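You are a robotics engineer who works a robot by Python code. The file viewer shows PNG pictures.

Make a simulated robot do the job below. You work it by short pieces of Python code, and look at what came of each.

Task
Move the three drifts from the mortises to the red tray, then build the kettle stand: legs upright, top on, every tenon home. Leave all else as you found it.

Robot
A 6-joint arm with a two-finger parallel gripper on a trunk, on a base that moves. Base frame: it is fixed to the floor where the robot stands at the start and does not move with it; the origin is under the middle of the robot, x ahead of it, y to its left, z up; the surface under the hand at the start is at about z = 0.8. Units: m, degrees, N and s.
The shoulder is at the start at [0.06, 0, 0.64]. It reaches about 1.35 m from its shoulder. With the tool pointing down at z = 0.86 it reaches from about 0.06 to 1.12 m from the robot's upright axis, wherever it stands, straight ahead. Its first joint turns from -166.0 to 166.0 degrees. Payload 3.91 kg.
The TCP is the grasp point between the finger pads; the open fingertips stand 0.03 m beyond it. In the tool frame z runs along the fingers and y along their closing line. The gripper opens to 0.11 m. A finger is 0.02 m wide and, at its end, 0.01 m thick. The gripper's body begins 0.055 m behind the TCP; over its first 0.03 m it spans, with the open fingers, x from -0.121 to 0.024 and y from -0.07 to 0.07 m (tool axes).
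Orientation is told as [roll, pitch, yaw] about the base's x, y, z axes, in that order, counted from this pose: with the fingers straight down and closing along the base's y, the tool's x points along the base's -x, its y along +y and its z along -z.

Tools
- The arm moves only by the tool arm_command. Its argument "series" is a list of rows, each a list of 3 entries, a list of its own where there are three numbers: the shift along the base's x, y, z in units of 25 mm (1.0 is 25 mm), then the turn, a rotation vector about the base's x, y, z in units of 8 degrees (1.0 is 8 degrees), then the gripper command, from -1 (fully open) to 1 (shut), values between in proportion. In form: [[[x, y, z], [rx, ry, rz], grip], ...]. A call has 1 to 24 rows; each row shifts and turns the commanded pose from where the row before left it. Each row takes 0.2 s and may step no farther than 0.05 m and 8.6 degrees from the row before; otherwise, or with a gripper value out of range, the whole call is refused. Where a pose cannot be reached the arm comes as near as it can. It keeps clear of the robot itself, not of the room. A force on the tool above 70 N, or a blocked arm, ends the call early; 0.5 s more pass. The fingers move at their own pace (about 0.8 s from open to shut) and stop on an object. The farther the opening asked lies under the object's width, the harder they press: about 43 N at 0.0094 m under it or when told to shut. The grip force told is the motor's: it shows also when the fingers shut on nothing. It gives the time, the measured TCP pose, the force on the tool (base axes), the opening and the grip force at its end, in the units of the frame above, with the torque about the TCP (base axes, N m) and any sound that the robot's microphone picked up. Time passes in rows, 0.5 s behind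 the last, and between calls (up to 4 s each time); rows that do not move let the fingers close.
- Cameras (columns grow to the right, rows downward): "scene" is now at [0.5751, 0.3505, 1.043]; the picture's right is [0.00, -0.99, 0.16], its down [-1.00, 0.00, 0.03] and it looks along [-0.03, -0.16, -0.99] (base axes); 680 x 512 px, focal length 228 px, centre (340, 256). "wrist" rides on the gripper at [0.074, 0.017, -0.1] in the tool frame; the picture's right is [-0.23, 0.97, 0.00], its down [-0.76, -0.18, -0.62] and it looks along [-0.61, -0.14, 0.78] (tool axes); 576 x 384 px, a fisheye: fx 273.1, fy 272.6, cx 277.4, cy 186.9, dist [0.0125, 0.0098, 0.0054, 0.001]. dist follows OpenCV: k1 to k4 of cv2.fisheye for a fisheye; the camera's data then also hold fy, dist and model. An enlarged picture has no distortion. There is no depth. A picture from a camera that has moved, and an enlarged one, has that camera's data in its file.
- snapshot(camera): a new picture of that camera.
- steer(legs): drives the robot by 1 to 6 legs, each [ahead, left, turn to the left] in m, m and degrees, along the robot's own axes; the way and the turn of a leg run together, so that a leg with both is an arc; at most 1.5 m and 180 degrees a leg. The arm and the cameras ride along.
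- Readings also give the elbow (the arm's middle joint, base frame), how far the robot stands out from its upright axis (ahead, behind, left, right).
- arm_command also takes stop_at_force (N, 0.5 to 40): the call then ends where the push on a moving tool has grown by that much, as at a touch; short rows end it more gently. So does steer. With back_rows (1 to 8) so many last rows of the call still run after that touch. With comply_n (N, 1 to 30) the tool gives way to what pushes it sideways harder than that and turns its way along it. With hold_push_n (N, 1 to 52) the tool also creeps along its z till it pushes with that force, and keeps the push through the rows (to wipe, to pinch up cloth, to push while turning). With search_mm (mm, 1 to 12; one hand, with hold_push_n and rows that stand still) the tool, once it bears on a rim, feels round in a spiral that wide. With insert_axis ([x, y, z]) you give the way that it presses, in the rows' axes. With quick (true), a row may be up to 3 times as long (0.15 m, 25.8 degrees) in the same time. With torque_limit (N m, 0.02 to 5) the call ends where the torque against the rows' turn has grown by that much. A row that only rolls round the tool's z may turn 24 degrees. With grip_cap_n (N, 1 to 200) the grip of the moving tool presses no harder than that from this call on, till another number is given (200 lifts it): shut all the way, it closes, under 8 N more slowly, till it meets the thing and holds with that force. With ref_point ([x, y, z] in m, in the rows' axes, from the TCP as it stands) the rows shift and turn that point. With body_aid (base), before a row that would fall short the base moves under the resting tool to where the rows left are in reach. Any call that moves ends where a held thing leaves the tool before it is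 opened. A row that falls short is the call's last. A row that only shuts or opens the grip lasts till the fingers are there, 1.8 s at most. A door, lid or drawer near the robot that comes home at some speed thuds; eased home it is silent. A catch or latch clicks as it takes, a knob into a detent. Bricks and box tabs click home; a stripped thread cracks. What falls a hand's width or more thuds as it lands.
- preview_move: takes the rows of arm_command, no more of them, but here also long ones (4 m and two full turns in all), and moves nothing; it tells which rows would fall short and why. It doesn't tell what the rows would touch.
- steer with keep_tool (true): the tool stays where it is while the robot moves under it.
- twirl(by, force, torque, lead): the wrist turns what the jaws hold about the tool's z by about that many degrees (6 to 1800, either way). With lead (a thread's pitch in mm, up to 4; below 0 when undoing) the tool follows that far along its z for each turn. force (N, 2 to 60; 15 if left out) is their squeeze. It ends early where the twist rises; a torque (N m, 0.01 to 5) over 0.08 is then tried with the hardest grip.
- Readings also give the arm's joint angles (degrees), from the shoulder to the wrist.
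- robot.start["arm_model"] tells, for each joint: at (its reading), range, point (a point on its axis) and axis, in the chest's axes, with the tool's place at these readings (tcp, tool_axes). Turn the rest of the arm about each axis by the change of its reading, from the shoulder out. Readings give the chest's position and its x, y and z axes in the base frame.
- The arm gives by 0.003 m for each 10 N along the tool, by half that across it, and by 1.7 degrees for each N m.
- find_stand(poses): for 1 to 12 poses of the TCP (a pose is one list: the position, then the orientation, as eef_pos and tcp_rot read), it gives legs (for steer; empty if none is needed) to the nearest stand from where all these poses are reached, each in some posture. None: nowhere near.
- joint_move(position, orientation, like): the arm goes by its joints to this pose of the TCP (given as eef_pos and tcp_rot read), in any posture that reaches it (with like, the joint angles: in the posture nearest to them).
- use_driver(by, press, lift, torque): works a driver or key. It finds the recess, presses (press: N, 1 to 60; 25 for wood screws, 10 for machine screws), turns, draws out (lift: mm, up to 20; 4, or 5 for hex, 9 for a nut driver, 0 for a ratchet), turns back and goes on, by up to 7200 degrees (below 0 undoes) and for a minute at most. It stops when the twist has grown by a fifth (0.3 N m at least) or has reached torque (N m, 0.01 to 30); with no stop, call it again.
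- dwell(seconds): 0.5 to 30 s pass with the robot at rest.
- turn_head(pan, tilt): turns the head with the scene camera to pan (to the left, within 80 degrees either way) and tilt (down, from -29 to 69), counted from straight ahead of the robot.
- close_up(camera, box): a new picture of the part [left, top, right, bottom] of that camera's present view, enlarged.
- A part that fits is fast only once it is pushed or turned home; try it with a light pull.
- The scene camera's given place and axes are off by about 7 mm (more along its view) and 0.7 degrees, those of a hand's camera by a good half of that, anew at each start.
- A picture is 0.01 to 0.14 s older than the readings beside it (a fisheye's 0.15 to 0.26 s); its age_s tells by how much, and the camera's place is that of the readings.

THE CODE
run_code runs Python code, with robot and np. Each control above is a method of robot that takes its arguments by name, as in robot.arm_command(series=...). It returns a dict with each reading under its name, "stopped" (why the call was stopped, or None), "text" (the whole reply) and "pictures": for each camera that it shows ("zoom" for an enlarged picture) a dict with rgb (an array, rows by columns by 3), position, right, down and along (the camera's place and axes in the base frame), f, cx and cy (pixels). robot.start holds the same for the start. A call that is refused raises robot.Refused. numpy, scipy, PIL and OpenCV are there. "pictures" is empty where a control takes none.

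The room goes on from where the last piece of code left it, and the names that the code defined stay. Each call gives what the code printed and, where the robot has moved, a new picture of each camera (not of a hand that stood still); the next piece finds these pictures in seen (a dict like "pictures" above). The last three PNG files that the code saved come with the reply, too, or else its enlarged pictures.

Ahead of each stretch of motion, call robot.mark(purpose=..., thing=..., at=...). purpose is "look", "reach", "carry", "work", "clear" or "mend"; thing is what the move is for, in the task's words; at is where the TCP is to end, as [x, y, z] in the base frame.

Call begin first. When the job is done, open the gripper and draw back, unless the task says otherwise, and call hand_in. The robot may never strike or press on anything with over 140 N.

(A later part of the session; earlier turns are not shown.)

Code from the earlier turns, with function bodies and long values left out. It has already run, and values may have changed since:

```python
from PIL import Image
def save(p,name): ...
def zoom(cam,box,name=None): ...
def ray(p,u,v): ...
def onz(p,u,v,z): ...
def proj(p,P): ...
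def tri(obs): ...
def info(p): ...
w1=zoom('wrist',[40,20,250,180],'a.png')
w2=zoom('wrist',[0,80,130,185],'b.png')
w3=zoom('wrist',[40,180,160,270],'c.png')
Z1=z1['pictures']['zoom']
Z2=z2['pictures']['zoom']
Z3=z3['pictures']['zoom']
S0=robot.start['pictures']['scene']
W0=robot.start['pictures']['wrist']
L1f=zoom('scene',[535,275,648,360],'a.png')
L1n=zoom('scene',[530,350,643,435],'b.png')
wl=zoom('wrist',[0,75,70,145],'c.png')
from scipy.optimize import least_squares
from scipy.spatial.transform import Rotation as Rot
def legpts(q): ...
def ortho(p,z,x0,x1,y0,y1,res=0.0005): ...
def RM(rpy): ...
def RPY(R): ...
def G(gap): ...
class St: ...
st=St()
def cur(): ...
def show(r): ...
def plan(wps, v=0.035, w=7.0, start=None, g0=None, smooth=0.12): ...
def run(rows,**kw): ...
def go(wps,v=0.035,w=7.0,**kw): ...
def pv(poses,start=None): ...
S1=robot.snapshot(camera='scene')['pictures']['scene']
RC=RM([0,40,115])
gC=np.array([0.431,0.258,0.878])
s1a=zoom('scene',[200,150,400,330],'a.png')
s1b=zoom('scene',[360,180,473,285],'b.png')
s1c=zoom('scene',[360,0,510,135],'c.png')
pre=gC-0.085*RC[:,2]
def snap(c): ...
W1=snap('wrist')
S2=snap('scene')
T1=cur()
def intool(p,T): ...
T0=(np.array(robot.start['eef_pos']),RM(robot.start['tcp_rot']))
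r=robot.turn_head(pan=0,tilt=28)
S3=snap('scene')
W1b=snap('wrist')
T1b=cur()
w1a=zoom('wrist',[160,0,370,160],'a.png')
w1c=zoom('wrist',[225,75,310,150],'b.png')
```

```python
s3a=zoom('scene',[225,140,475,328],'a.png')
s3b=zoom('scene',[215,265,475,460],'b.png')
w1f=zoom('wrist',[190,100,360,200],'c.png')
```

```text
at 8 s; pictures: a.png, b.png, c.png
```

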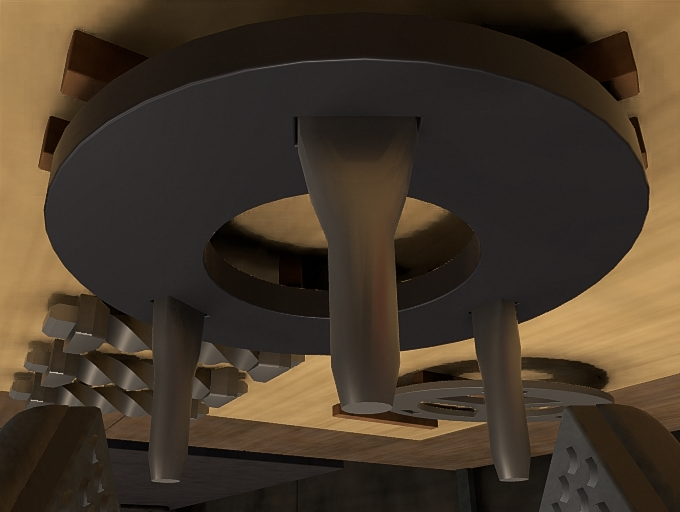

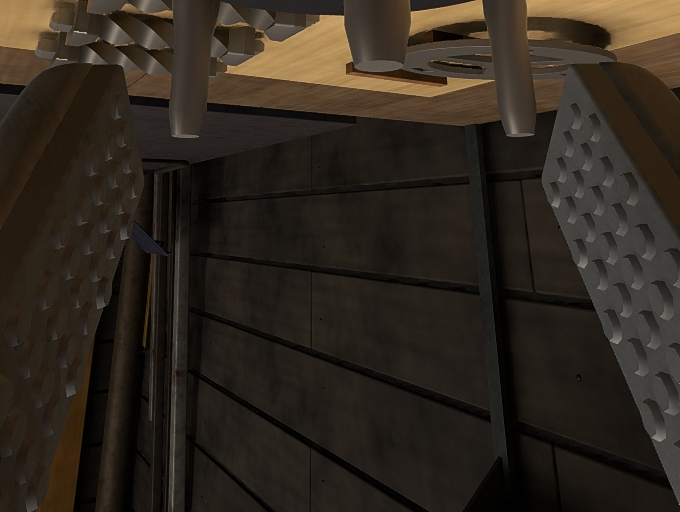

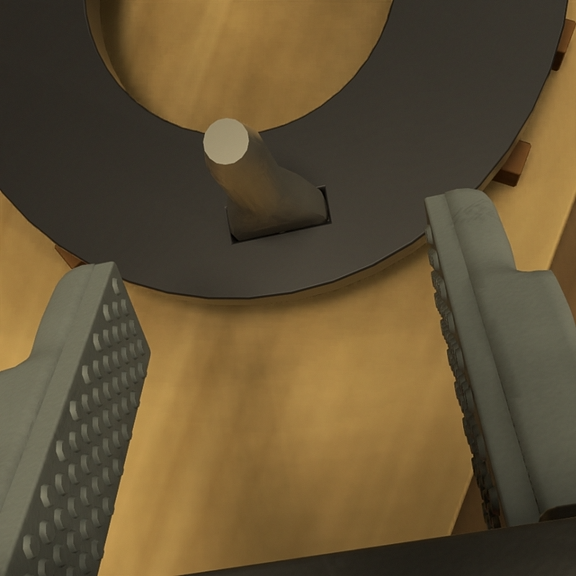

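```python
def H(p,R): M=np.eye(4);M[:3,:3]=R;M[:3,3]=p;return M
def orth(R): U,_,V=np.linalg.svd(R);return U@V
def camH(p): return H(p['position'],orth(np.array([p['right'],p['down'],p['along']]).T))
def dH(x): return H(x[:3],Rot.from_rotvec(x[3:6]).as_matrix())
def lg(M): return np.r_[M[:3,3],Rot.from_matrix(M[:3,:3]).as_rotvec()]
inv=np.linalg.inv
def avgH(Ms): return H(np.mean([M[:3,3] for M in Ms],0),orth(sum(M[:3,:3] for M in Ms)))
STOPS={0:dict(T=H(*T0),cams={'w':W0,'s0':S0,'s1':S1}),1:dict(T=H(*T1b),cams={'w':W1b,'s1':S2,'s':S3})}
NOM={}
def fuse():
    for k,s in STOPS.items(): s['F']=s['T']
    for it in range(5):
        for c in set(c for s in STOPS.values() for c in s['cams']):
            NOM[c]=avgH([inv(s['F'])@camH(s['cams'][c]) for s in STOPS.values() if c in s['cams']])
        for s in STOPS.values(): s['F']=avgH([s['T']]+[camH(p)@inv(NOM[c]) for c,p in s['cams'].items()])
def pj(p,C,P):
    q=dict(p);q['position']=C[:3,3];q['right'],q['down'],q['along']=C[:3,:3].T;return proj(q,P)
def tag(k,c,*ps):
    for p in ps: p['k']=k;p['c']=c
tag(0,'s0',S0,Z1,Z2,Z3,L1f,L1n);tag(0,'w',W0,w1,w2,w3,wl);tag(0,'s1',S1,s1a,s1b,s1c);tag(1,'s1',S2);tag(1,'w',W1b,w1a,w1c,w1f);tag(1,'s',S3,s3a,s3b)
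OBS={'dA':[(Z1,454.5,136),(s1a,478.5,98.5),(w1a,41,112),(s3a,514,480)],
'dB':[(Z1,563.5,426),(w1,138,367),(s1a,577,389),(s3a,165,481),(wl,481,379)],
'dC':[(Z1,267,453.5),(w1,369,334),(s1a,278.5,471.5),(w1c,215.5,241),(s3a,367,408)],
'C_o+':[(w1c,226,447),(s3a,421,117),(Z1,156,299),(s1a,175.5,365),(w1,441,317)],
'C_o-':[(w1c,427,405),(s3a,293,116.5),(w1,402,273)],'C_i-':[(w1c,414,330),(s3a,294,147)],
'C_i+':[(w1c,215,373),(Z1,174,290),(s1a,201,348)],
'B_i+':[(Z1,408,290.5),(w1,238,347),(s1a,480,310.5),(w1a,388,141),(s3a,210,314)],
'B_i-':[(Z1,385,329),(w1,234,312),(s1a,457.5,353),(w1a,424,182)],
'A_o+':[(Z1,300,87.5),(s1a,348,74.5),(w1a,117,244),(s3a,520,303)],
'A_i+':[(Z1,298,109),(s1a,347,105),(w1a,138,252)],'A_i-':[(w1a,151,214),(s3a,469,313)],
'matNR':[(S0,660,428),(s1b,451,464)],'matFR':[(s1c,556,132),(w3,252,394),(s3a,424,440)],
'L1fl':[(L1f,191,206),(s1b,223,81)],'L1fr':[(L1f,326,213),(s1b,295,84)],
'L1nl':[(L1n,165,351),(s1b,174,447),(wl,404,255)],'L1nr':[(L1n,300,346),(s1b,240,433),(wl,310,270)],
'bat':[(Z3,579,470),(s1c,399,493),(w3,182,233),(s3a,333,415)]}
FOBS=[(s3b,-1,1,.0513,123,66),(s3b,1,1,.0513,145,183),(s3b,-1,-1,.0513,570,64),(s3b,1,-1,.0513,541,180),(w1f,1,-1,.0513,114,261),(w1f,-1,-1,.0513,150,352),(w1f,1,1,.0513,425,197)]
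MNT={};PT={}
def ba(verbose=True):
    fuse();ks=sorted(set(p['k'] for v in OBS.values() for p,_,_ in v));cs=sorted(NOM);ns=list(OBS)
    x0=np.r_[np.zeros(6*len(ks)+6*len(cs)),[.009,.001,.03],np.concatenate([tri(OBS[n])[0] for n in ns])]
    def un(x):
        i=0;T={};M={};E={}
        for k in ks: T[k]=STOPS[k]['F']@dH(x[i:i+6]);i+=6
        for c in cs: E[c]=x[i:i+6];M[c]=NOM[c]@dH(x[i:i+6]);i+=6
        f=x[i:i+3];i+=3
        return T,M,E,f,dict(zip(ns,x[i:].reshape(-1,3)))
    def res(x,det=False):
        T,M,E,f,P=un(x);r=[];d={}
        for n in ns:
            d[n]=[pj(p,T[p['k']]@M[p['c']],P[n])[0]-(u,v) for p,u,v in OBS[n]];r+=d[n]
        d['fing']=[(pj(p,M[p['c']],np.array([sx*f[0],sy*(g/2+f[1]),f[2]]))[0]-(u,v))/2 for p,sx,sy,g,u,v in FOBS];r+=d['fing']
        if det: return d
        for i in range(len(ks)): r.append(x[6*i:6*i+6]/np.r_[[.0005]*3,[.0012]*3])
        for c in cs:
            if c=='w': r.append(E[c]/np.r_[[.003]*3,[.006]*3])
            elif c=='s': r.append(E[c]/np.r_[[.006]*3,[.01]*3])
            else: r.append((E[c]-E['s'])/np.r_[[.001]*3,[.002]*3])
        r.append((f-[.009,.001,.03])/[.002,.001,.0007])
        return np.concatenate(r)
    o=least_squares(res,x0,x_scale=0.001,loss='soft_l1',f_scale=2)
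    T,M,E,f,P=un(o.x);MNT.update(M);PT.update(P)
    for k in ks: STOPS[k]['B']=T[k]
    if verbose:
        d=res(o.x,True)
        for n in d: print(n,P.get(n),np.round([np.linalg.norm(e) for e in d[n]],1))
        for c in cs: print(c,E[c][:3]*1000,np.degrees(E[c][3:]))
        for i,k in enumerate(ks): print('stop',k,o.x[6*i:6*i+3]*1000,np.degrees(o.x[6*i+3:6*i+6]))
        print('finger',f)
ba()
```

```text
dA [0.5261 0.1958 0.9054] [0.6 0.3 1.  0.7]
dB [0.4225 0.1478 0.9049] [0.9 0.7 0.3 1.5 0.9]
dC [0.433  0.2618 0.9055] [0.8 1.8 0.6 0.3 0.5]
C_o+ [0.4434 0.2718 0.8444] [1.7 1.4 2.  0.8 2.4]
C_o- [0.4187 0.2606 0.8443] [0.4 0.1 1.1]
C_i- [0.4228 0.2514 0.8444] [0.1 0.2]
C_i+ [0.4473 0.2629 0.8449] [0.5 0.7 0.6]
B_i+ [0.434  0.1456 0.8437] [0.8 1.1 0.6 1.2 1.4]
B_i- [0.4167 0.158  0.8437] [0.4 1.3 0.4 0.9]
A_o+ [0.5317 0.2036 0.8445] [0.7 0.9 2.  0.1]
A_i+ [0.522  0.2047 0.8446] [0.2 0.7 0.9]
A_i- [0.5208 0.1887 0.8445] [0.3 0.3]
matNR [ 0.322  -0.1362  0.8066] [0.2 0.1]
matFR [ 0.7448 -0.1652  0.813 ] [0.4 0.2 1.5]
L1fl [0.5038 0.0614 0.8308] [0.1 0.2]
L1fr [0.501  0.0299 0.8308] [0.3 0.5]
L1nl [0.3937 0.0729 0.8318] [0.5 1.6 4.2]
L1nr [0.3897 0.0397 0.8306] [0.5 0.8 1.9]
bat [ 0.5993 -0.0763  0.819 ] [0.2 0.3 0.8 1.1]
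fing None [0.4 0.1 0.6 0.3 0.3 0.1 0.4]
s [-2.8338  5.2964  7.0363] [-0.0034  0.4834  0.2718]
s0 [-4.2171  4.5108  6.9168] [0.087  0.5042 0.2629]
s1 [-3.3478  5.4265  7.3916] [-0.0508  0.415   0.2789]
w [ 3.9636  2.1612 -3.0923] [-0.1127 -0.0668 -0.3109]
stop 0 [ 0.1072 -0.1467 -0.1531] [ 0.0191  0.0044 -0.0023]
stop 1 [-0.1664 -0.1594  0.0603] [ 0.0023 -0.012   0.0039]
finger [0.0097 0.0012 0.0299]
at 8 s; pictures: none, as the robot has not moved
```

```python
def still(n=1,g=None): return [[[0,0,0],[0,0,0],st.g if g is None else g] for _ in range(n)]
def stop():
    k=max(STOPS)+1;w=snap('wrist');s=snap('scene');STOPS[k]=dict(T=H(*cur()),cams={'w':w,'s':s},gap=st.last['finger_gap']);tag(k,'w',w);tag(k,'s',s);fuse();st.k=k
    F=STOPS[k]['F'];print('stop',k,F[:3,3],RPY(F[:3,:3]));return k
def TT(k): return STOPS[k].get('B',STOPS[k]['F'])
def cal(p):
    C=TT(p['k'])@MNT[p['c']];q=dict(p);q['position']=C[:3,3];q['right'],q['down'],q['along']=C[:3,:3].T;return q
def zm(c,box,name=None):
    p=zoom({'w':'wrist','s':'scene'}[c],box,name);tag(st.k,c,p);return p
def zat(c,P,half,name=None):
    p=cal(STOPS[st.k]['cams'][c]);u,v=proj(p,np.array(P,float))[0];h,w=p['rgb'].shape[:2];hy=half*(0.753 if c=='s' else 1)
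    return zm(c,[max(0,u-half),max(0,v-hy),min(w,u+half),min(h,v+hy)],name)
RC=RM([0,40,114.4]);gC=np.array([0.433,0.2617,0.883]);tC=gC-0.015*RC[:,2]
robot.mark(purpose='reach',thing='drift',at=list(tC))
rows=plan([(tC,RC,G(0.04))],v=0.025)
r=run(rows+still(1,G(0.04)));stop()
```

```text
{'time_s': 9.0, 'stopped': None, 'eef_pos': [0.4297, 0.2719, 0.8951], 'tcp_rot': [0.4, 40.0, 115.0], 'contact_force': [-0.2, 0.4, 0.8], 'wrist_torque': [0.01, 0.02, 0.0], 'finger_gap': 0.0412, 'grasp_force': 0.0, 'joint angles': [-51.3, -6.2, 0.0, 120.2, -35.1, 87.3, -55.0]}
  > joints allow a turn about the tool's z of: [220.0, -110.0]
stop 2 [0.4293 0.2723 0.895 ] [  0.368   40.0167 114.9538]
at 9 s; pictures: scene, wrist
```

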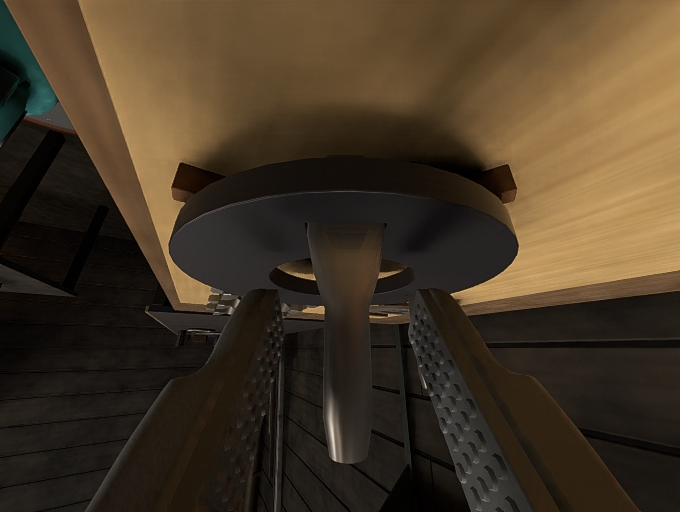

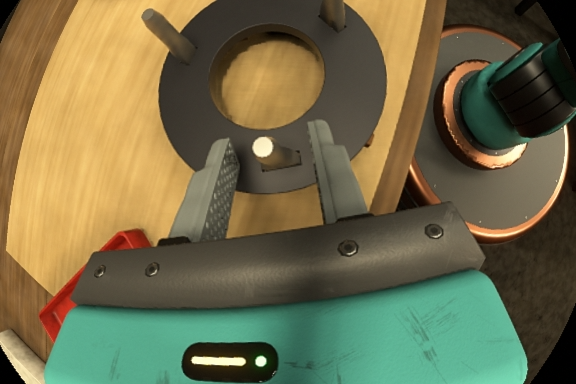

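```python
r=run(still(1,1.0))
robot.mark(purpose='work',thing='drift',at=list(cur()[0]+[0,0,0.05]))
r=run([[[0,0,0.4],[0,0,0],1.0]]*5,stop_at_force=22);stop()
```

```text
{'time_s': 9.8, 'stopped': None, 'eef_pos': [0.43, 0.2702, 0.8965], 'tcp_rot': [0.5, 40.3, 115.2], 'contact_force': [1.0, -2.8, 5.4], 'wrist_torque': [-0.19, 0.0, 0.03], 'finger_gap': 0.0127, 'grasp_force': 43.0, 'joint angles': [-51.3, -6.2, 0.0, 120.1, -35.2, 87.6, -55.2]}
  > mean force: [0.21, -1.55, 2.93]
  > joints allow a turn about the tool's z of: [220.0, -110.0]
{'time_s': 12.3, 'stopped': None, 'eef_pos': [0.4296, 0.2709, 0.9445], 'tcp_rot': [0.4, 40.0, 115.1], 'contact_force': [0.2, -0.3, -1.7], 'wrist_torque': [-0.01, -0.02, 0.0], 'finger_gap': 0.0126, 'grasp_force': 43.0, 'joint angles': [-51.2, -7.7, 0.0, 116.2, -35.0, 91.8, -58.3]}
  > joints allow a turn about the tool's z of: [230.0, -110.0]
stop 3 [0.4294 0.271  0.9448] [  0.4219  40.0067 115.0379]
at 12 s; pictures: scene, wrist
```

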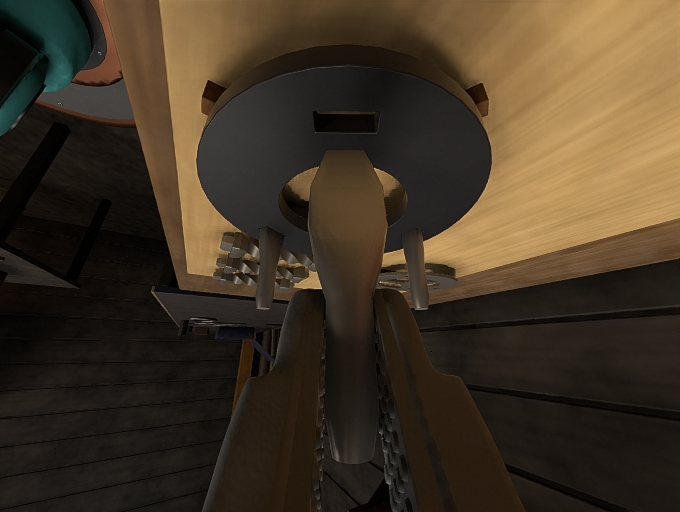

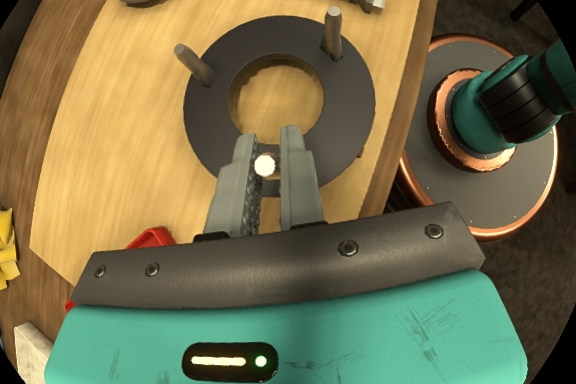

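```python
s=cal(STOPS[3]['cams']['s']);w=cal(STOPS[3]['cams']['w'])
top,e=tri([(s,352,455),(w,264.5,165)]);print('top',top,e)
o,d=ray(s,346,152);t=((top-o)[:2]@d[:2])/(d[:2]@d[:2]);print('tip',o+t*d)
cS0,cW0=cal(S0),cal(W0)
print(tri([(cS0,305,275),(cW0,275,143),(cal(S1),87,153),(cal(S2),332,195)]))
print(tri([(cS0,190,423),(cW0,337,28)]))
for z in(0.835,0.84,0.845): print(onz(cS0,84,108,z),onz(cW0,468,122,z),onz(cS0,190,423,z),onz(cS0,305,275,z))
m3=zat('s',[0.433,0.2617,0.8445],57,'a.png')
Image.fromarray(ortho(cS0,0.812,0.35,0.75,0.3,0.7,0.0006)).save('b.png')
print(proj(cal(m3),np.array([PT[n] for n in('C_o+','C_o-','C_i-','C_i+')])))
```

```text
top [0.4315 0.2668 0.9547] [4.571556300218427e-05, 4.571556300230358e-05]
tip [0.4312 0.2666 0.8659]
(array([0.5476, 0.3482, 0.8365]), [0.0019175467822150078, 0.0015565483814828918, 0.0021950344277517427, 0.0015951281403109093])
(array([0.4314, 0.4395, 0.8372]), [0.0023488232823064077, 0.002348823282306321])
[0.6761 0.5096 0.835 ] [0.5609 0.5989 0.835 ] [0.4302 0.4429 0.835 ] [0.549  0.3493 0.835 ]
[0.6735 0.5057 0.84  ] [0.5579 0.5952 0.84  ] [0.4337 0.4407 0.84  ] [0.5495 0.3495 0.84  ]
[0.6708 0.5018 0.845 ] [0.555  0.5914 0.845 ] [0.4372 0.4385 0.845 ] [0.55   0.3496 0.845 ]
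[[543.6636 190.908 ]
 [144.1022 185.4741]
 [158.1085 315.5191]
 [520.4146 319.23  ]]
at 12 s; pictures: a.png, b.png
```

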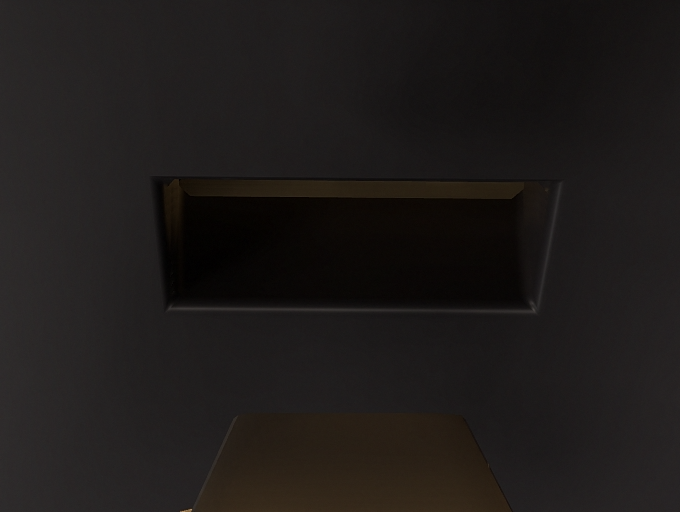

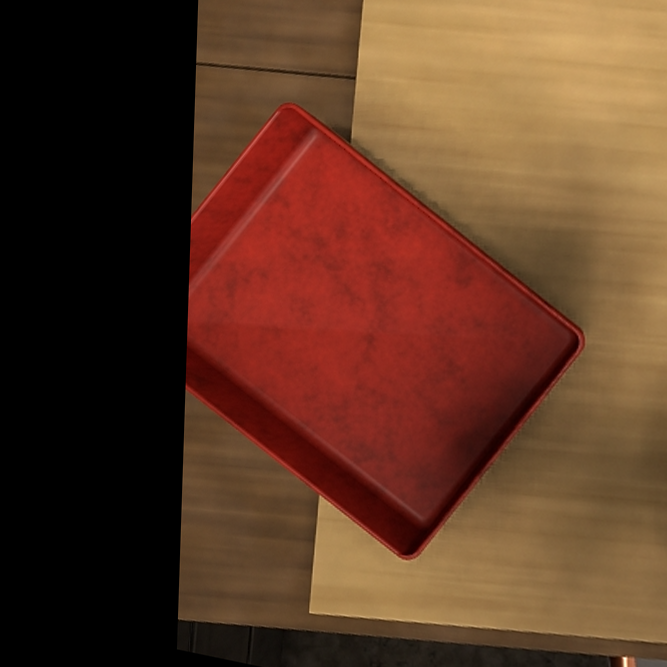

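```python
from scipy.spatial.transform import Slerp
def mid(Ra,Rb,t): return Slerp([0,1],Rot.from_matrix([Ra,Rb]))(t).as_matrix()
def arc(p1,R1,up0=0.06,up1=0.08,g1=None,n=14,d0=None,d1=None,r0=0.0,r1=0.9,start=None,gs=(0.2,0.8)):
    p0,Ra=start if start is not None else cur();p1=np.array(p1,float)
    c0=p0+(np.array([0,0,up0]) if d0 is None else np.array(d0));c1=p1+(np.array([0,0,up1]) if d1 is None else np.array(d1));w=[]
    for t in np.linspace(0,1,n+1)[1:]:
        p=(1-t)**3*p0+3*t*(1-t)**2*c0+3*t*t*(1-t)*c1+t**3*p1
        u=np.clip((t-r0)/(r1-r0),0,1);u=0.5*u+0.5*u*u*(3-2*u)
        w.append((p,mid(Ra,R1,u),None if g1 is None else st.g+(g1-st.g)*np.clip((t-gs[0])/(gs[1]-gs[0]),0,1)))
    return w
TRAY=np.array([0.554,0.474,0.81]);LA=np.array([np.cos(np.radians(51.5)),np.sin(np.radians(51.5)),0])
def traypose(off,yaw,depth=0.015):
    R=RM([0,-37,yaw]);f=np.array([np.cos(np.radians(yaw)),np.sin(np.radians(yaw)),0])
    return TRAY+off*LA-0.0205*f+[0,0,0.018]-depth*R[:,2],R
pT,RT=traypose(0.053,141.5);print(pT)
rows=plan(arc(pT+[0,0,0.014],RT,0.03,0.12));print(len(rows),robot.preview_move(series=rows)['text'])
robot.mark(purpose='carry',thing='drift',at=list(pT))
r=run(rows);stop()
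```

```text
[0.6101 0.4971 0.84  ]
14 every row is in reach
{'time_s': 15.7, 'stopped': None, 'eef_pos': [0.6083, 0.4977, 0.8545], 'tcp_rot': [0.0, -36.8, 141.4], 'contact_force': [-0.6, -1.4, -1.2], 'wrist_torque': [-0.03, -0.01, 0.0], 'finger_gap': 0.0121, 'grasp_force': 43.0, 'joint angles': [-33.2, 19.4, 0.0, 92.5, 35.0, 82.7, -117.4]}
  > joints allow a turn about the tool's z of: [290.0, -50.0]
stop 4 [0.6085 0.4981 0.8548] [  0.0255 -36.8232 141.3535]
at 16 s; pictures: scene, wrist
```

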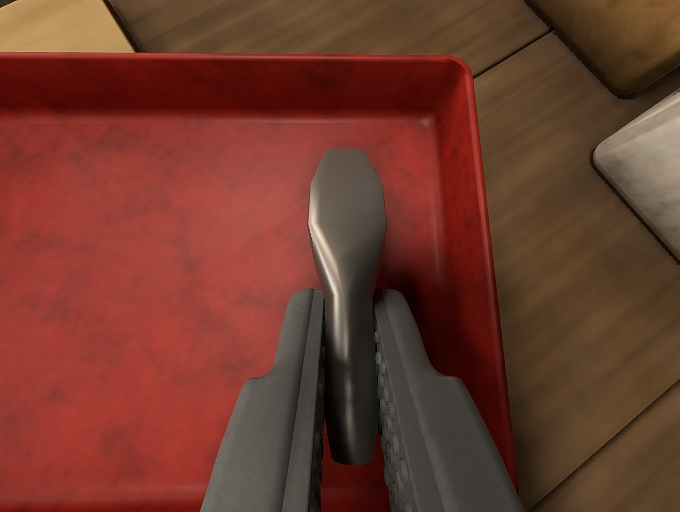

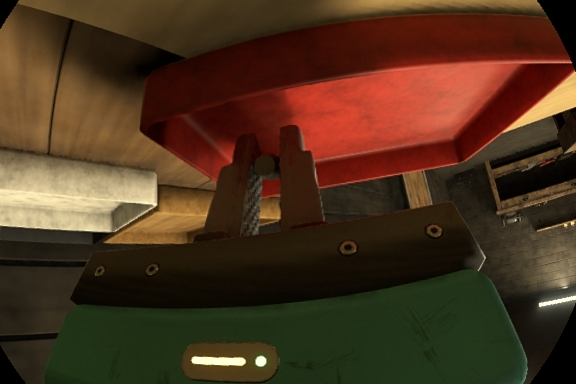

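```python
r=run([[[0,0,-0.12],[0,0,0],1.0]]*8,stop_at_force=3)
```

```text
{'time_s': 17.0, 'stopped': "stopped in row 4: the force on the tool changed by as much as was asked; the commanded pose now lies on the row's line, as far along as the tool got", 'eef_pos': [0.6095, 0.4978, 0.8489], 'tcp_rot': [0.1, -36.8, 141.4], 'contact_force': [-0.4, 0.8, 0.1], 'wrist_torque': [0.01, -0.05, 0.01], 'finger_gap': 0.0121, 'grasp_force': 43.0, 'joint angles': [-33.2, 19.6, 0.0, 92.7, 35.0, 82.3, -117.6]}
  > joints allow a turn about the tool's z of: [290.0, -50.0]
  > stopped in row 4: the force on the tool changed by as much as was asked; the commanded pose now lies on the row's line, as far along as the tool got
at 17 s; pictures: scene, wrist
```

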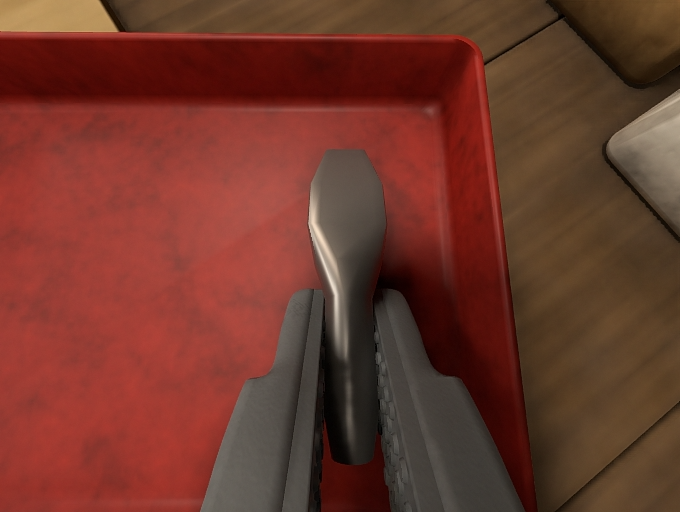

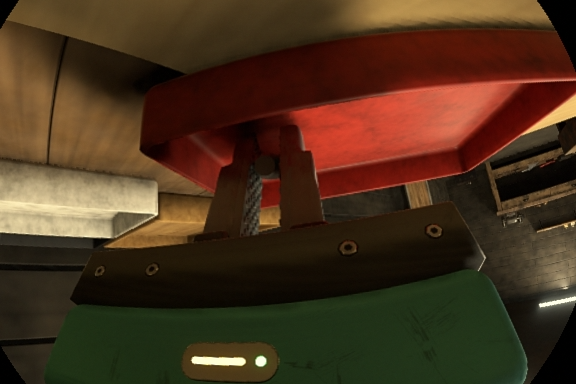

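```python
k=stop()
a=zm('w',[200,90,340,200],'a.png');b=zm('w',[410,100,510,190],'b.png');c=zoom('scene',[150,350,263,435],'c.png');tag(0,'s0',c)
```

```text
stop 5 [0.6092 0.4976 0.8486] [  0.1243 -36.8125 141.3689]
at 17 s; pictures: a.png, b.png, c.png
```

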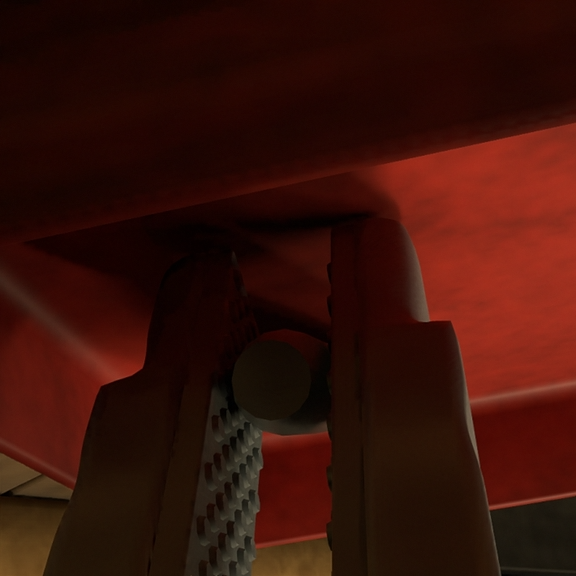

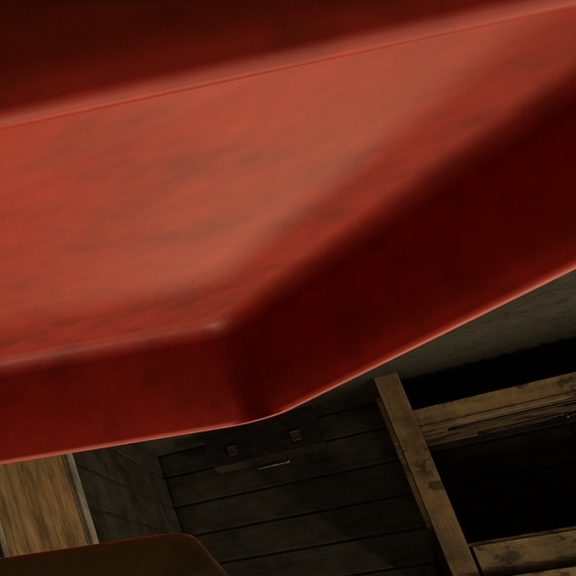

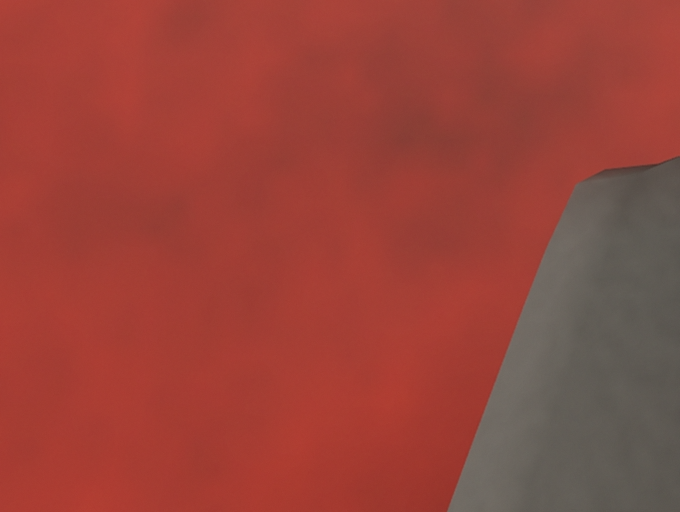

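```python
print(tri([(cal(b),222,328),(cS0,199,400)]))
print('rim',tri([(cal(b),262,418),(cS0,190,423),(cW0,337,28)]))
T=TT(5);print('finger corner',T@np.array([0.01,0,0.03,1]), 'tip',T@inv(TT(3))@np.array([0.4312,0.2666,0.8659,1]),'cam',(T@MNT['w'])[:3,3])
```

```text
(array([0.4411, 0.4399, 0.8226]), [0.001009363117609479, 0.0010093631176095708])
rim (array([0.432 , 0.4387, 0.8414]), [0.0013468276713046983, 0.0028200189657899177, 0.0028523510752441823])
finger corner [0.6013 0.5038 0.8186 1.    ] tip [0.5501 0.545  0.8261 1.    ] cam [0.6905 0.4065 0.8871]
at 17 s; pictures: none, as the robot has not moved
```

```python
robot.mark(purpose='clear',thing='drift',at=list(cur()[0]+[0,0,0.04]))
r=run(still(1,G(0.028)))
RA=RM([0,40,141.5]);gA=np.array([0.5261,0.1958,0.883]);tA=gA-0.018*RA[:,2]
wp=arc(tA-0.02*RA[:,2],RA,up0=0.14,d1=-0.09*RA[:,2],g1=G(0.042),r0=0.08,r1=0.88,gs=(0.2,0.5))+[(tA,RA,None)]
rows=plan(wp);print(len(rows),robot.preview_move(series=rows)['text'])
def sweep(wp,pts):
    for p,R,g in wp: print(p,*[p+R@np.array(q) for q in pts])
sweep(wp,[(0,0,0.03),(0.09,0.017,-0.09),(-0.09,0,-0.045)])
```

```text
{'time_s': 17.6, 'stopped': None, 'eef_pos': [0.6094, 0.4967, 0.8503], 'tcp_rot': [0.3, -36.8, 141.1], 'contact_force': [-0.4, 0.1, 0.2], 'wrist_torque': [0.04, -0.02, -0.01], 'finger_gap': 0.0282, 'grasp_force': 0.0, 'joint angles': [-33.1, 19.6, 0.0, 92.8, 34.9, 82.4, -117.6]}
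  > mean force: [0.14, -0.12, -0.35]
  > joints allow a turn about the tool's z of: [290.0, -50.0]
15 every row is in reach
[0.6073 0.493  0.878 ] [0.5932 0.5042 0.854 ] [0.695  0.401  0.8963] [0.5723 0.5216 0.968 ]
[0.6014 0.4828 0.9014] [0.5885 0.4929 0.8763] [0.688  0.3917 0.9277] [0.5619 0.5148 0.9883]
[0.5924 0.4669 0.9206] [0.5816 0.4754 0.894 ] [0.6766 0.3778 0.959 ] [0.5465 0.504  1.0021]
[0.5812 0.4464 0.9358] [0.5729 0.4529 0.9078] [0.6611 0.3607 0.9884] [0.5279 0.4893 1.0096]
[0.5684 0.4223 0.9473] [0.5631 0.4264 0.918 ] [0.642  0.3417 1.015 ] [0.5078 0.471  1.0112]
[0.5548 0.3956 0.9551] [0.5529 0.397  0.9252] [0.6199 0.3219 1.0377] [0.4876 0.4495 1.0071]
[0.5412 0.3674 0.9596] [0.5428 0.366  0.9296] [0.5959 0.302  1.0556] [0.4687 0.4254 0.9982]
[0.5283 0.3386 0.9608] [0.5333 0.3345 0.9315] [0.5712 0.2826 1.0681] [0.452  0.3995 0.9853]
[0.5168 0.3102 0.9591] [0.525  0.3037 0.931 ] [0.5475 0.2641 1.0749] [0.4386 0.3727 0.9697]
[0.5075 0.2834 0.9545] [0.5184 0.2747 0.928 ] [0.5264 0.2466 1.0761] [0.4288 0.3461 0.9524]
[0.5011 0.259  0.9473] [0.5142 0.2486 0.9225] [0.5095 0.2306 1.0723] [0.4231 0.3212 0.9343]
[0.4984 0.2382 0.9377] [0.5131 0.2265 0.9144] [0.4986 0.2163 1.0643] [0.4215 0.2994 0.9164]
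[0.5001 0.2218 0.9259] [0.5152 0.2098 0.903 ] [0.4982 0.2016 1.0527] [0.4235 0.2827 0.9026]
[0.507  0.211  0.9121] [0.5221 0.199  0.8891] [0.5051 0.1908 1.0389] [0.4304 0.2719 0.8887]
[0.517  0.203  0.8968] [0.5321 0.191  0.8738] [0.5151 0.1828 1.0236] [0.4405 0.2639 0.8734]
at 18 s; pictures: scene, wrist
```

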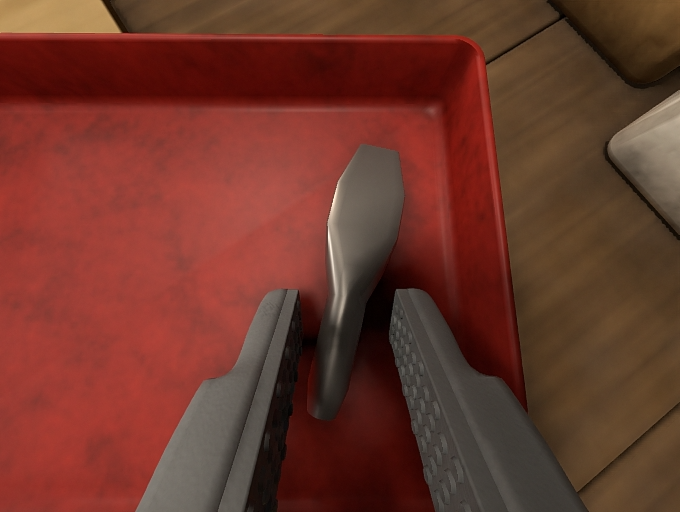

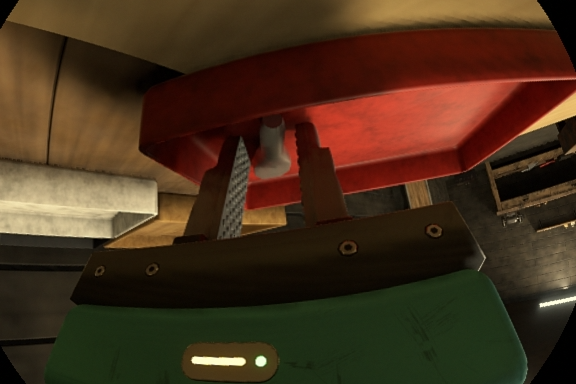

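```python
wp=arc(tA-0.035*RA[:,2],RA,up0=0.14,d1=-0.07*RA[:,2],g1=G(0.044),r0=0.08,r1=0.92,gs=(0.2,0.5))
rows=plan(wp+[(tA,RA,None)],v=0.03)
robot.mark(purpose='reach',thing='drift',at=list(tA))
r=run(rows+still(1));stop()
```

```text
{'time_s': 21.7, 'stopped': None, 'eef_pos': [0.5166, 0.2031, 0.8959], 'tcp_rot': [0.1, 39.6, 141.6], 'contact_force': [0.0, -0.6, 0.1], 'wrist_torque': [0.0, -0.01, 0.04], 'finger_gap': 0.0278, 'grasp_force': 0.0, 'joint angles': [-38.8, -11.0, 0.0, 124.5, -43.8, 64.1, -83.7]}
  > joints allow a turn about the tool's z of: [250.0, -80.0]
stop 6 [0.5169 0.2032 0.8955] [  0.0924  39.5929 141.6044]
at 22 s; pictures: scene, wrist
```

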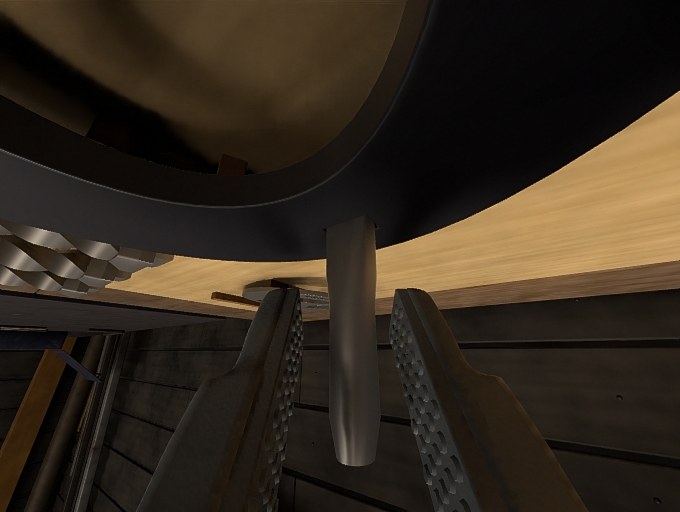

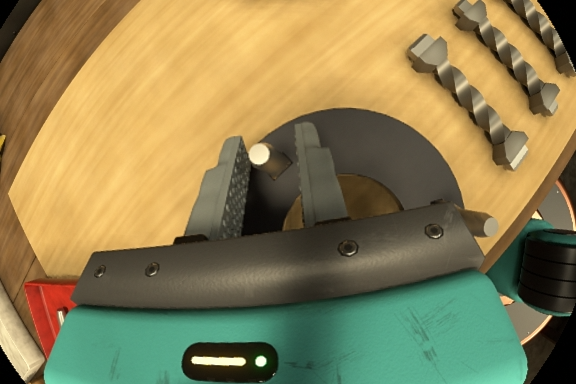

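```python
def hold(rows,n=1): return rows+still(n,rows[-1][2])
w6=zm('w',[400,0,576,180],'a.png')
r=run(still(1,1.0))
robot.mark(purpose='work',thing='drift',at=list(cur()[0]+[0,0,0.04]))
r=run([[[0,0,0.4],[0,0,0],1.0]]*4,stop_at_force=22);stop()
```

```text
{'time_s': 22.3, 'stopped': None, 'eef_pos': [0.5168, 0.2034, 0.8962], 'tcp_rot': [0.0, 39.5, 141.6], 'contact_force': [-1.1, 0.7, 0.7], 'wrist_torque': [0.06, -0.02, -0.03], 'finger_gap': 0.0128, 'grasp_force': 43.3, 'joint angles': [-38.7, -11.0, 0.0, 124.5, -43.7, 64.1, -83.7]}
  > mean force: [0.07, 1.03, 0.73]
  > joints allow a turn about the tool's z of: [250.0, -80.0]
{'time_s': 24.5, 'stopped': None, 'eef_pos': [0.5157, 0.2038, 0.9359], 'tcp_rot': [0.1, 39.5, 141.7], 'contact_force': [0.1, 0.3, -0.3], 'wrist_torque': [0.0, 0.01, 0.01], 'finger_gap': 0.0128, 'grasp_force': 43.0, 'joint angles': [-38.9, -12.2, 0.0, 121.1, -42.3, 67.5, -87.1]}
  > joints allow a turn about the tool's z of: [260.0, -80.0]
stop 7 [0.5159 0.2036 0.9354] [  0.1302  39.5067 141.6935]
at 24 s; pictures: scene, wrist, a.png
```

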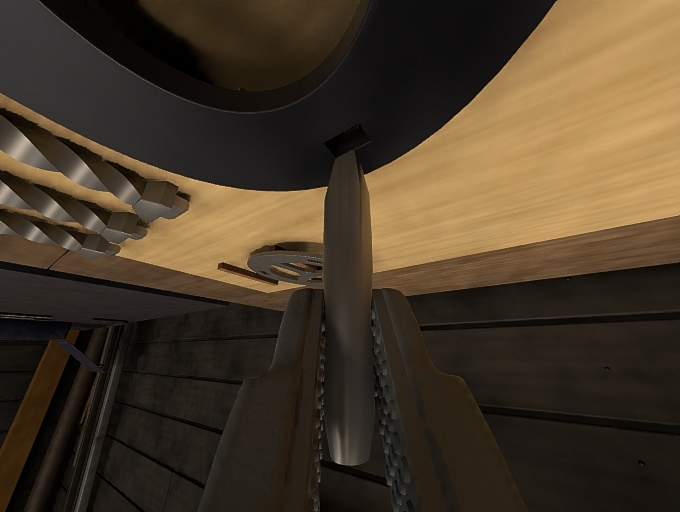

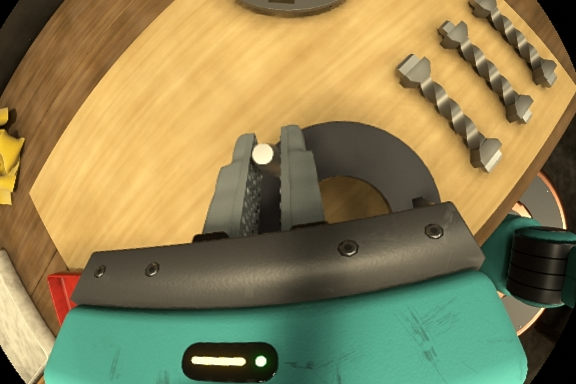

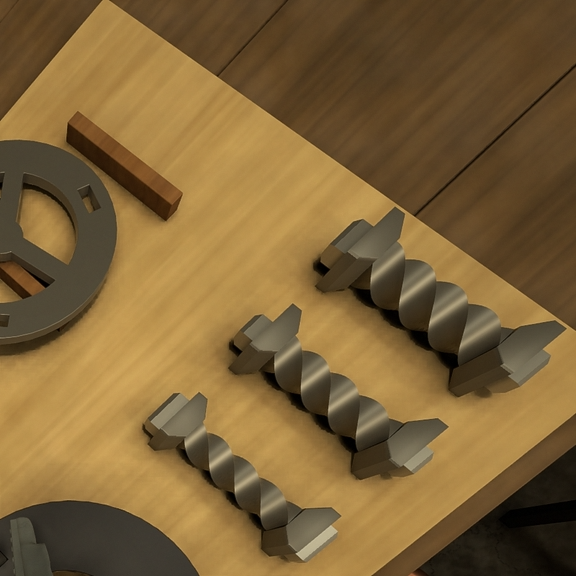

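```python
m7=zat('s',[0.5261,0.1958,0.8445],57,'a.png');w7=zm('w',[390,0,570,180],'b.png');t7=zm('w',[200,0,400,60],'c.png')
TRAY[2]=0.8185
pT,RT=traypose(0.003,141.5)
rows=plan(arc(pT+[0,0,0.008],RT,0.04,0.12,r0=0.05));print(len(rows),robot.preview_move(series=rows)['text'])
robot.mark(purpose='carry',thing='drift',at=list(pT))
r=run(rows)
if not r['stopped']:
    r=run([[[0,0,-0.12],[0,0,0],1.0]]*5,stop_at_force=3)
    robot.mark(purpose='clear',thing='drift',at=list(cur()[0]+[0,0,0.04]))
    r=run(still(1,G(0.028)))
```

```text
14 every row is in reach
{'time_s': 27.8, 'stopped': None, 'eef_pos': [0.5805, 0.4576, 0.8562], 'tcp_rot': [-0.2, -36.4, 141.6], 'contact_force': [0.4, 0.0, -1.4], 'wrist_torque': [-0.01, -0.02, -0.03], 'finger_gap': 0.0128, 'grasp_force': 43.4, 'joint angles': [-31.9, 15.0, 0.0, 98.4, 34.4, 81.9, -119.6]}
  > joints allow a turn about the tool's z of: [290.0, -50.0]
{'time_s': 29.3, 'stopped': "stopped in row 5: the force on the tool changed by as much as was asked; the commanded pose now lies on the row's line, as far along as the tool got", 'eef_pos': [0.5814, 0.4574, 0.8486], 'tcp_rot': [-0.1, -37.0, 141.6], 'contact_force': [0.5, 0.3, 0.0], 'wrist_torque': [0.03, 0.0, -0.01], 'finger_gap': 0.0127, 'grasp_force': 43.1, 'joint angles': [-31.7, 15.5, 0.0, 98.7, 34.8, 81.7, -120.1]}
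  > joints allow a turn about the tool's z of: [290.0, -50.0]
  > stopped in row 5: the force on the tool changed by as much as was asked; the commanded pose now lies on the row's line, as far along as the tool got
{'time_s': 29.9, 'stopped': None, 'eef_pos': [0.5815, 0.4574, 0.8486], 'tcp_rot': [-0.1, -37.0, 141.6], 'contact_force': [-1.3, 0.6, 1.8], 'wrist_torque': [-0.01, 0.05, 0.01], 'finger_gap': 0.0276, 'grasp_force': 0.1, 'joint angles': [-31.7, 15.5, 0.0, 98.7, 34.8, 81.7, -120.1]}
  > mean force: [-0.54, 0.23, 0.46]
  > joints allow a turn about the tool's z of: [290.0, -50.0]
at 30 s; pictures: scene, wrist, a.png, b.png, c.png
```

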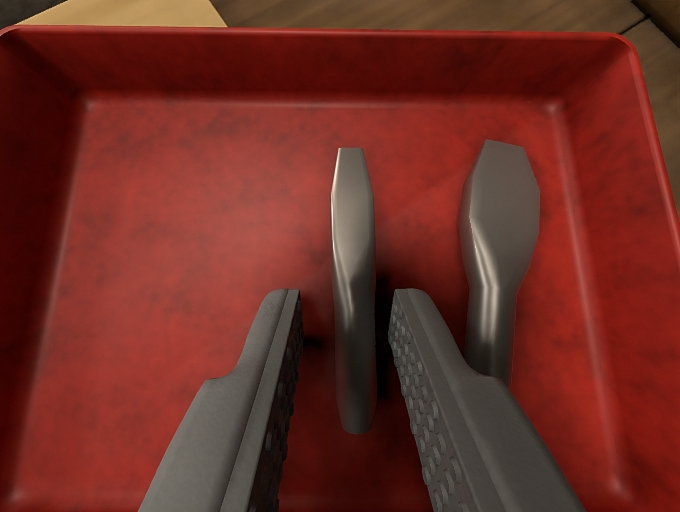

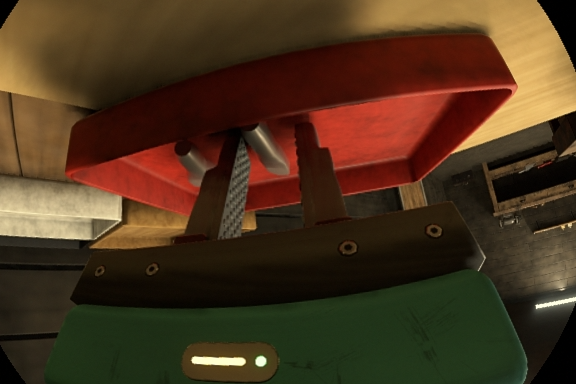

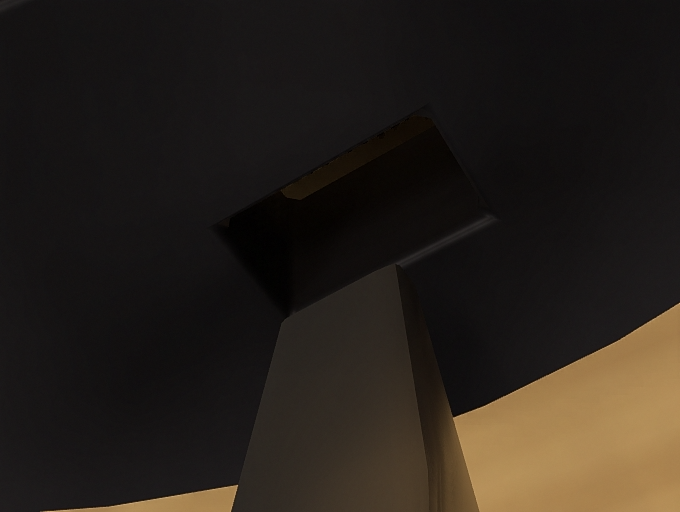

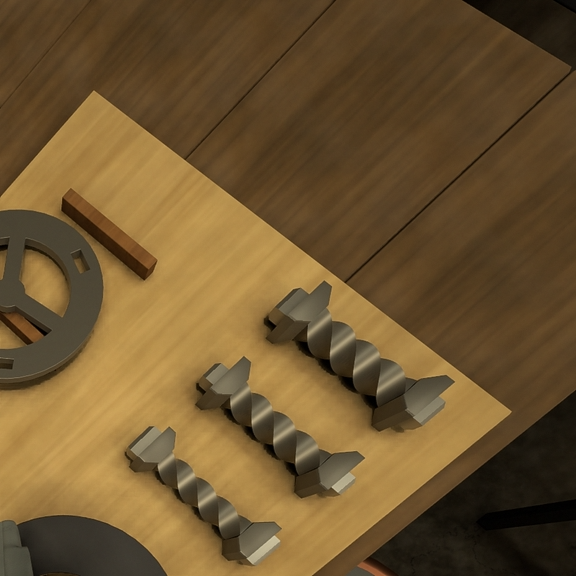

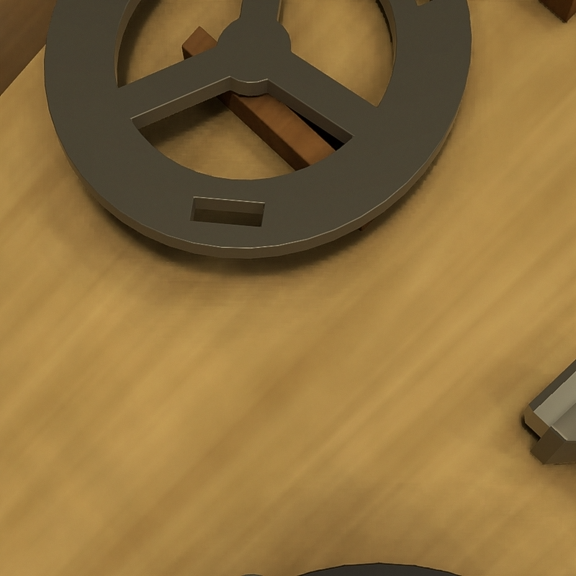

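```python
RB=RM([0,40,100]);gB=np.array([0.4225,0.1478,0.8835]);tB=gB-0.018*RB[:,2]
wp=arc(tB-0.035*RB[:,2],RB,up0=0.14,d1=-0.07*RB[:,2],g1=G(0.044),r0=0.08,r1=0.92,gs=(0.2,0.5))
rows=plan(wp+[(tB,RB,None)],v=0.03);print(len(rows),robot.preview_move(series=rows)['text'])
robot.mark(purpose='reach',thing='drift',at=list(tB))
r=run(hold(rows));stop()
```

```text
17 every row is in reach
{'time_s': 33.9, 'stopped': None, 'eef_pos': [0.4195, 0.1589, 0.8968], 'tcp_rot': [-0.1, 40.4, 99.9], 'contact_force': [0.0, -0.8, 0.2], 'wrist_torque': [0.0, -0.03, -0.01], 'finger_gap': 0.0438, 'grasp_force': 0.1, 'joint angles': [-40.9, -12.1, 0.0, 125.4, -33.9, 90.1, -51.8]}
  > joints allow a turn about the tool's z of: [220.0, -120.0]
stop 8 [0.4192 0.1594 0.897 ] [-0.109  40.4039 99.9055]
at 34 s; pictures: scene, wrist
```

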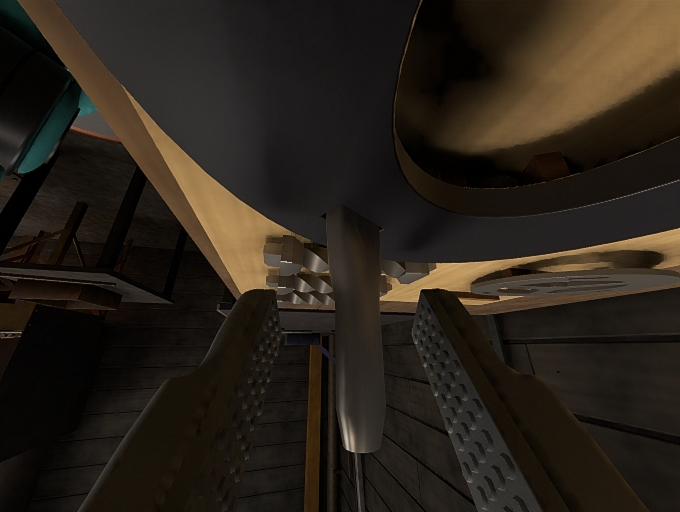

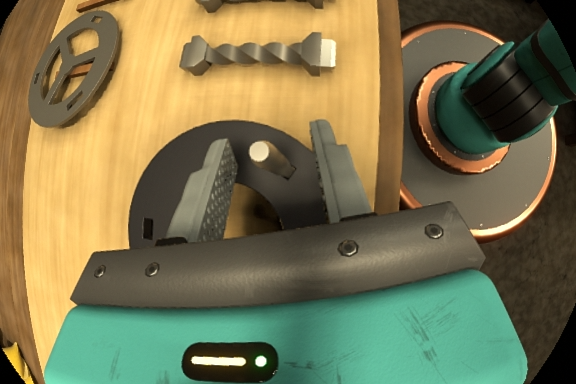

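```python
def tl(p):
    C=MNT[p['c']];q=dict(p);q['position']=C[:3,3];q['right'],q['down'],q['along']=C[:3,:3].T;return q
d8s=zm('s',[305,390,418,475],'a.png');d8w=zm('w',[225,120,321,216],'b.png');w8=zm('w',[170,0,350,100],'c.png');t8=zm('w',[20,5,130,135])
c8=STOPS[8]['cams']
print(tri([(tl(c8['s']),362,446),(tl(c8['w']),259,151)]),tri([(cal(c8['s']),362,446),(cal(c8['w']),259,151)]))
```

```text
(array([ 0.0151, -0.0021, -0.0007]), [0.0006982078647099649, 0.0006982078647099649]) (array([0.4232, 0.1489, 0.9073]), [0.0006982078647099919, 0.0006982078647099181])
at 34 s; pictures: a.png, b.png, c.png
```

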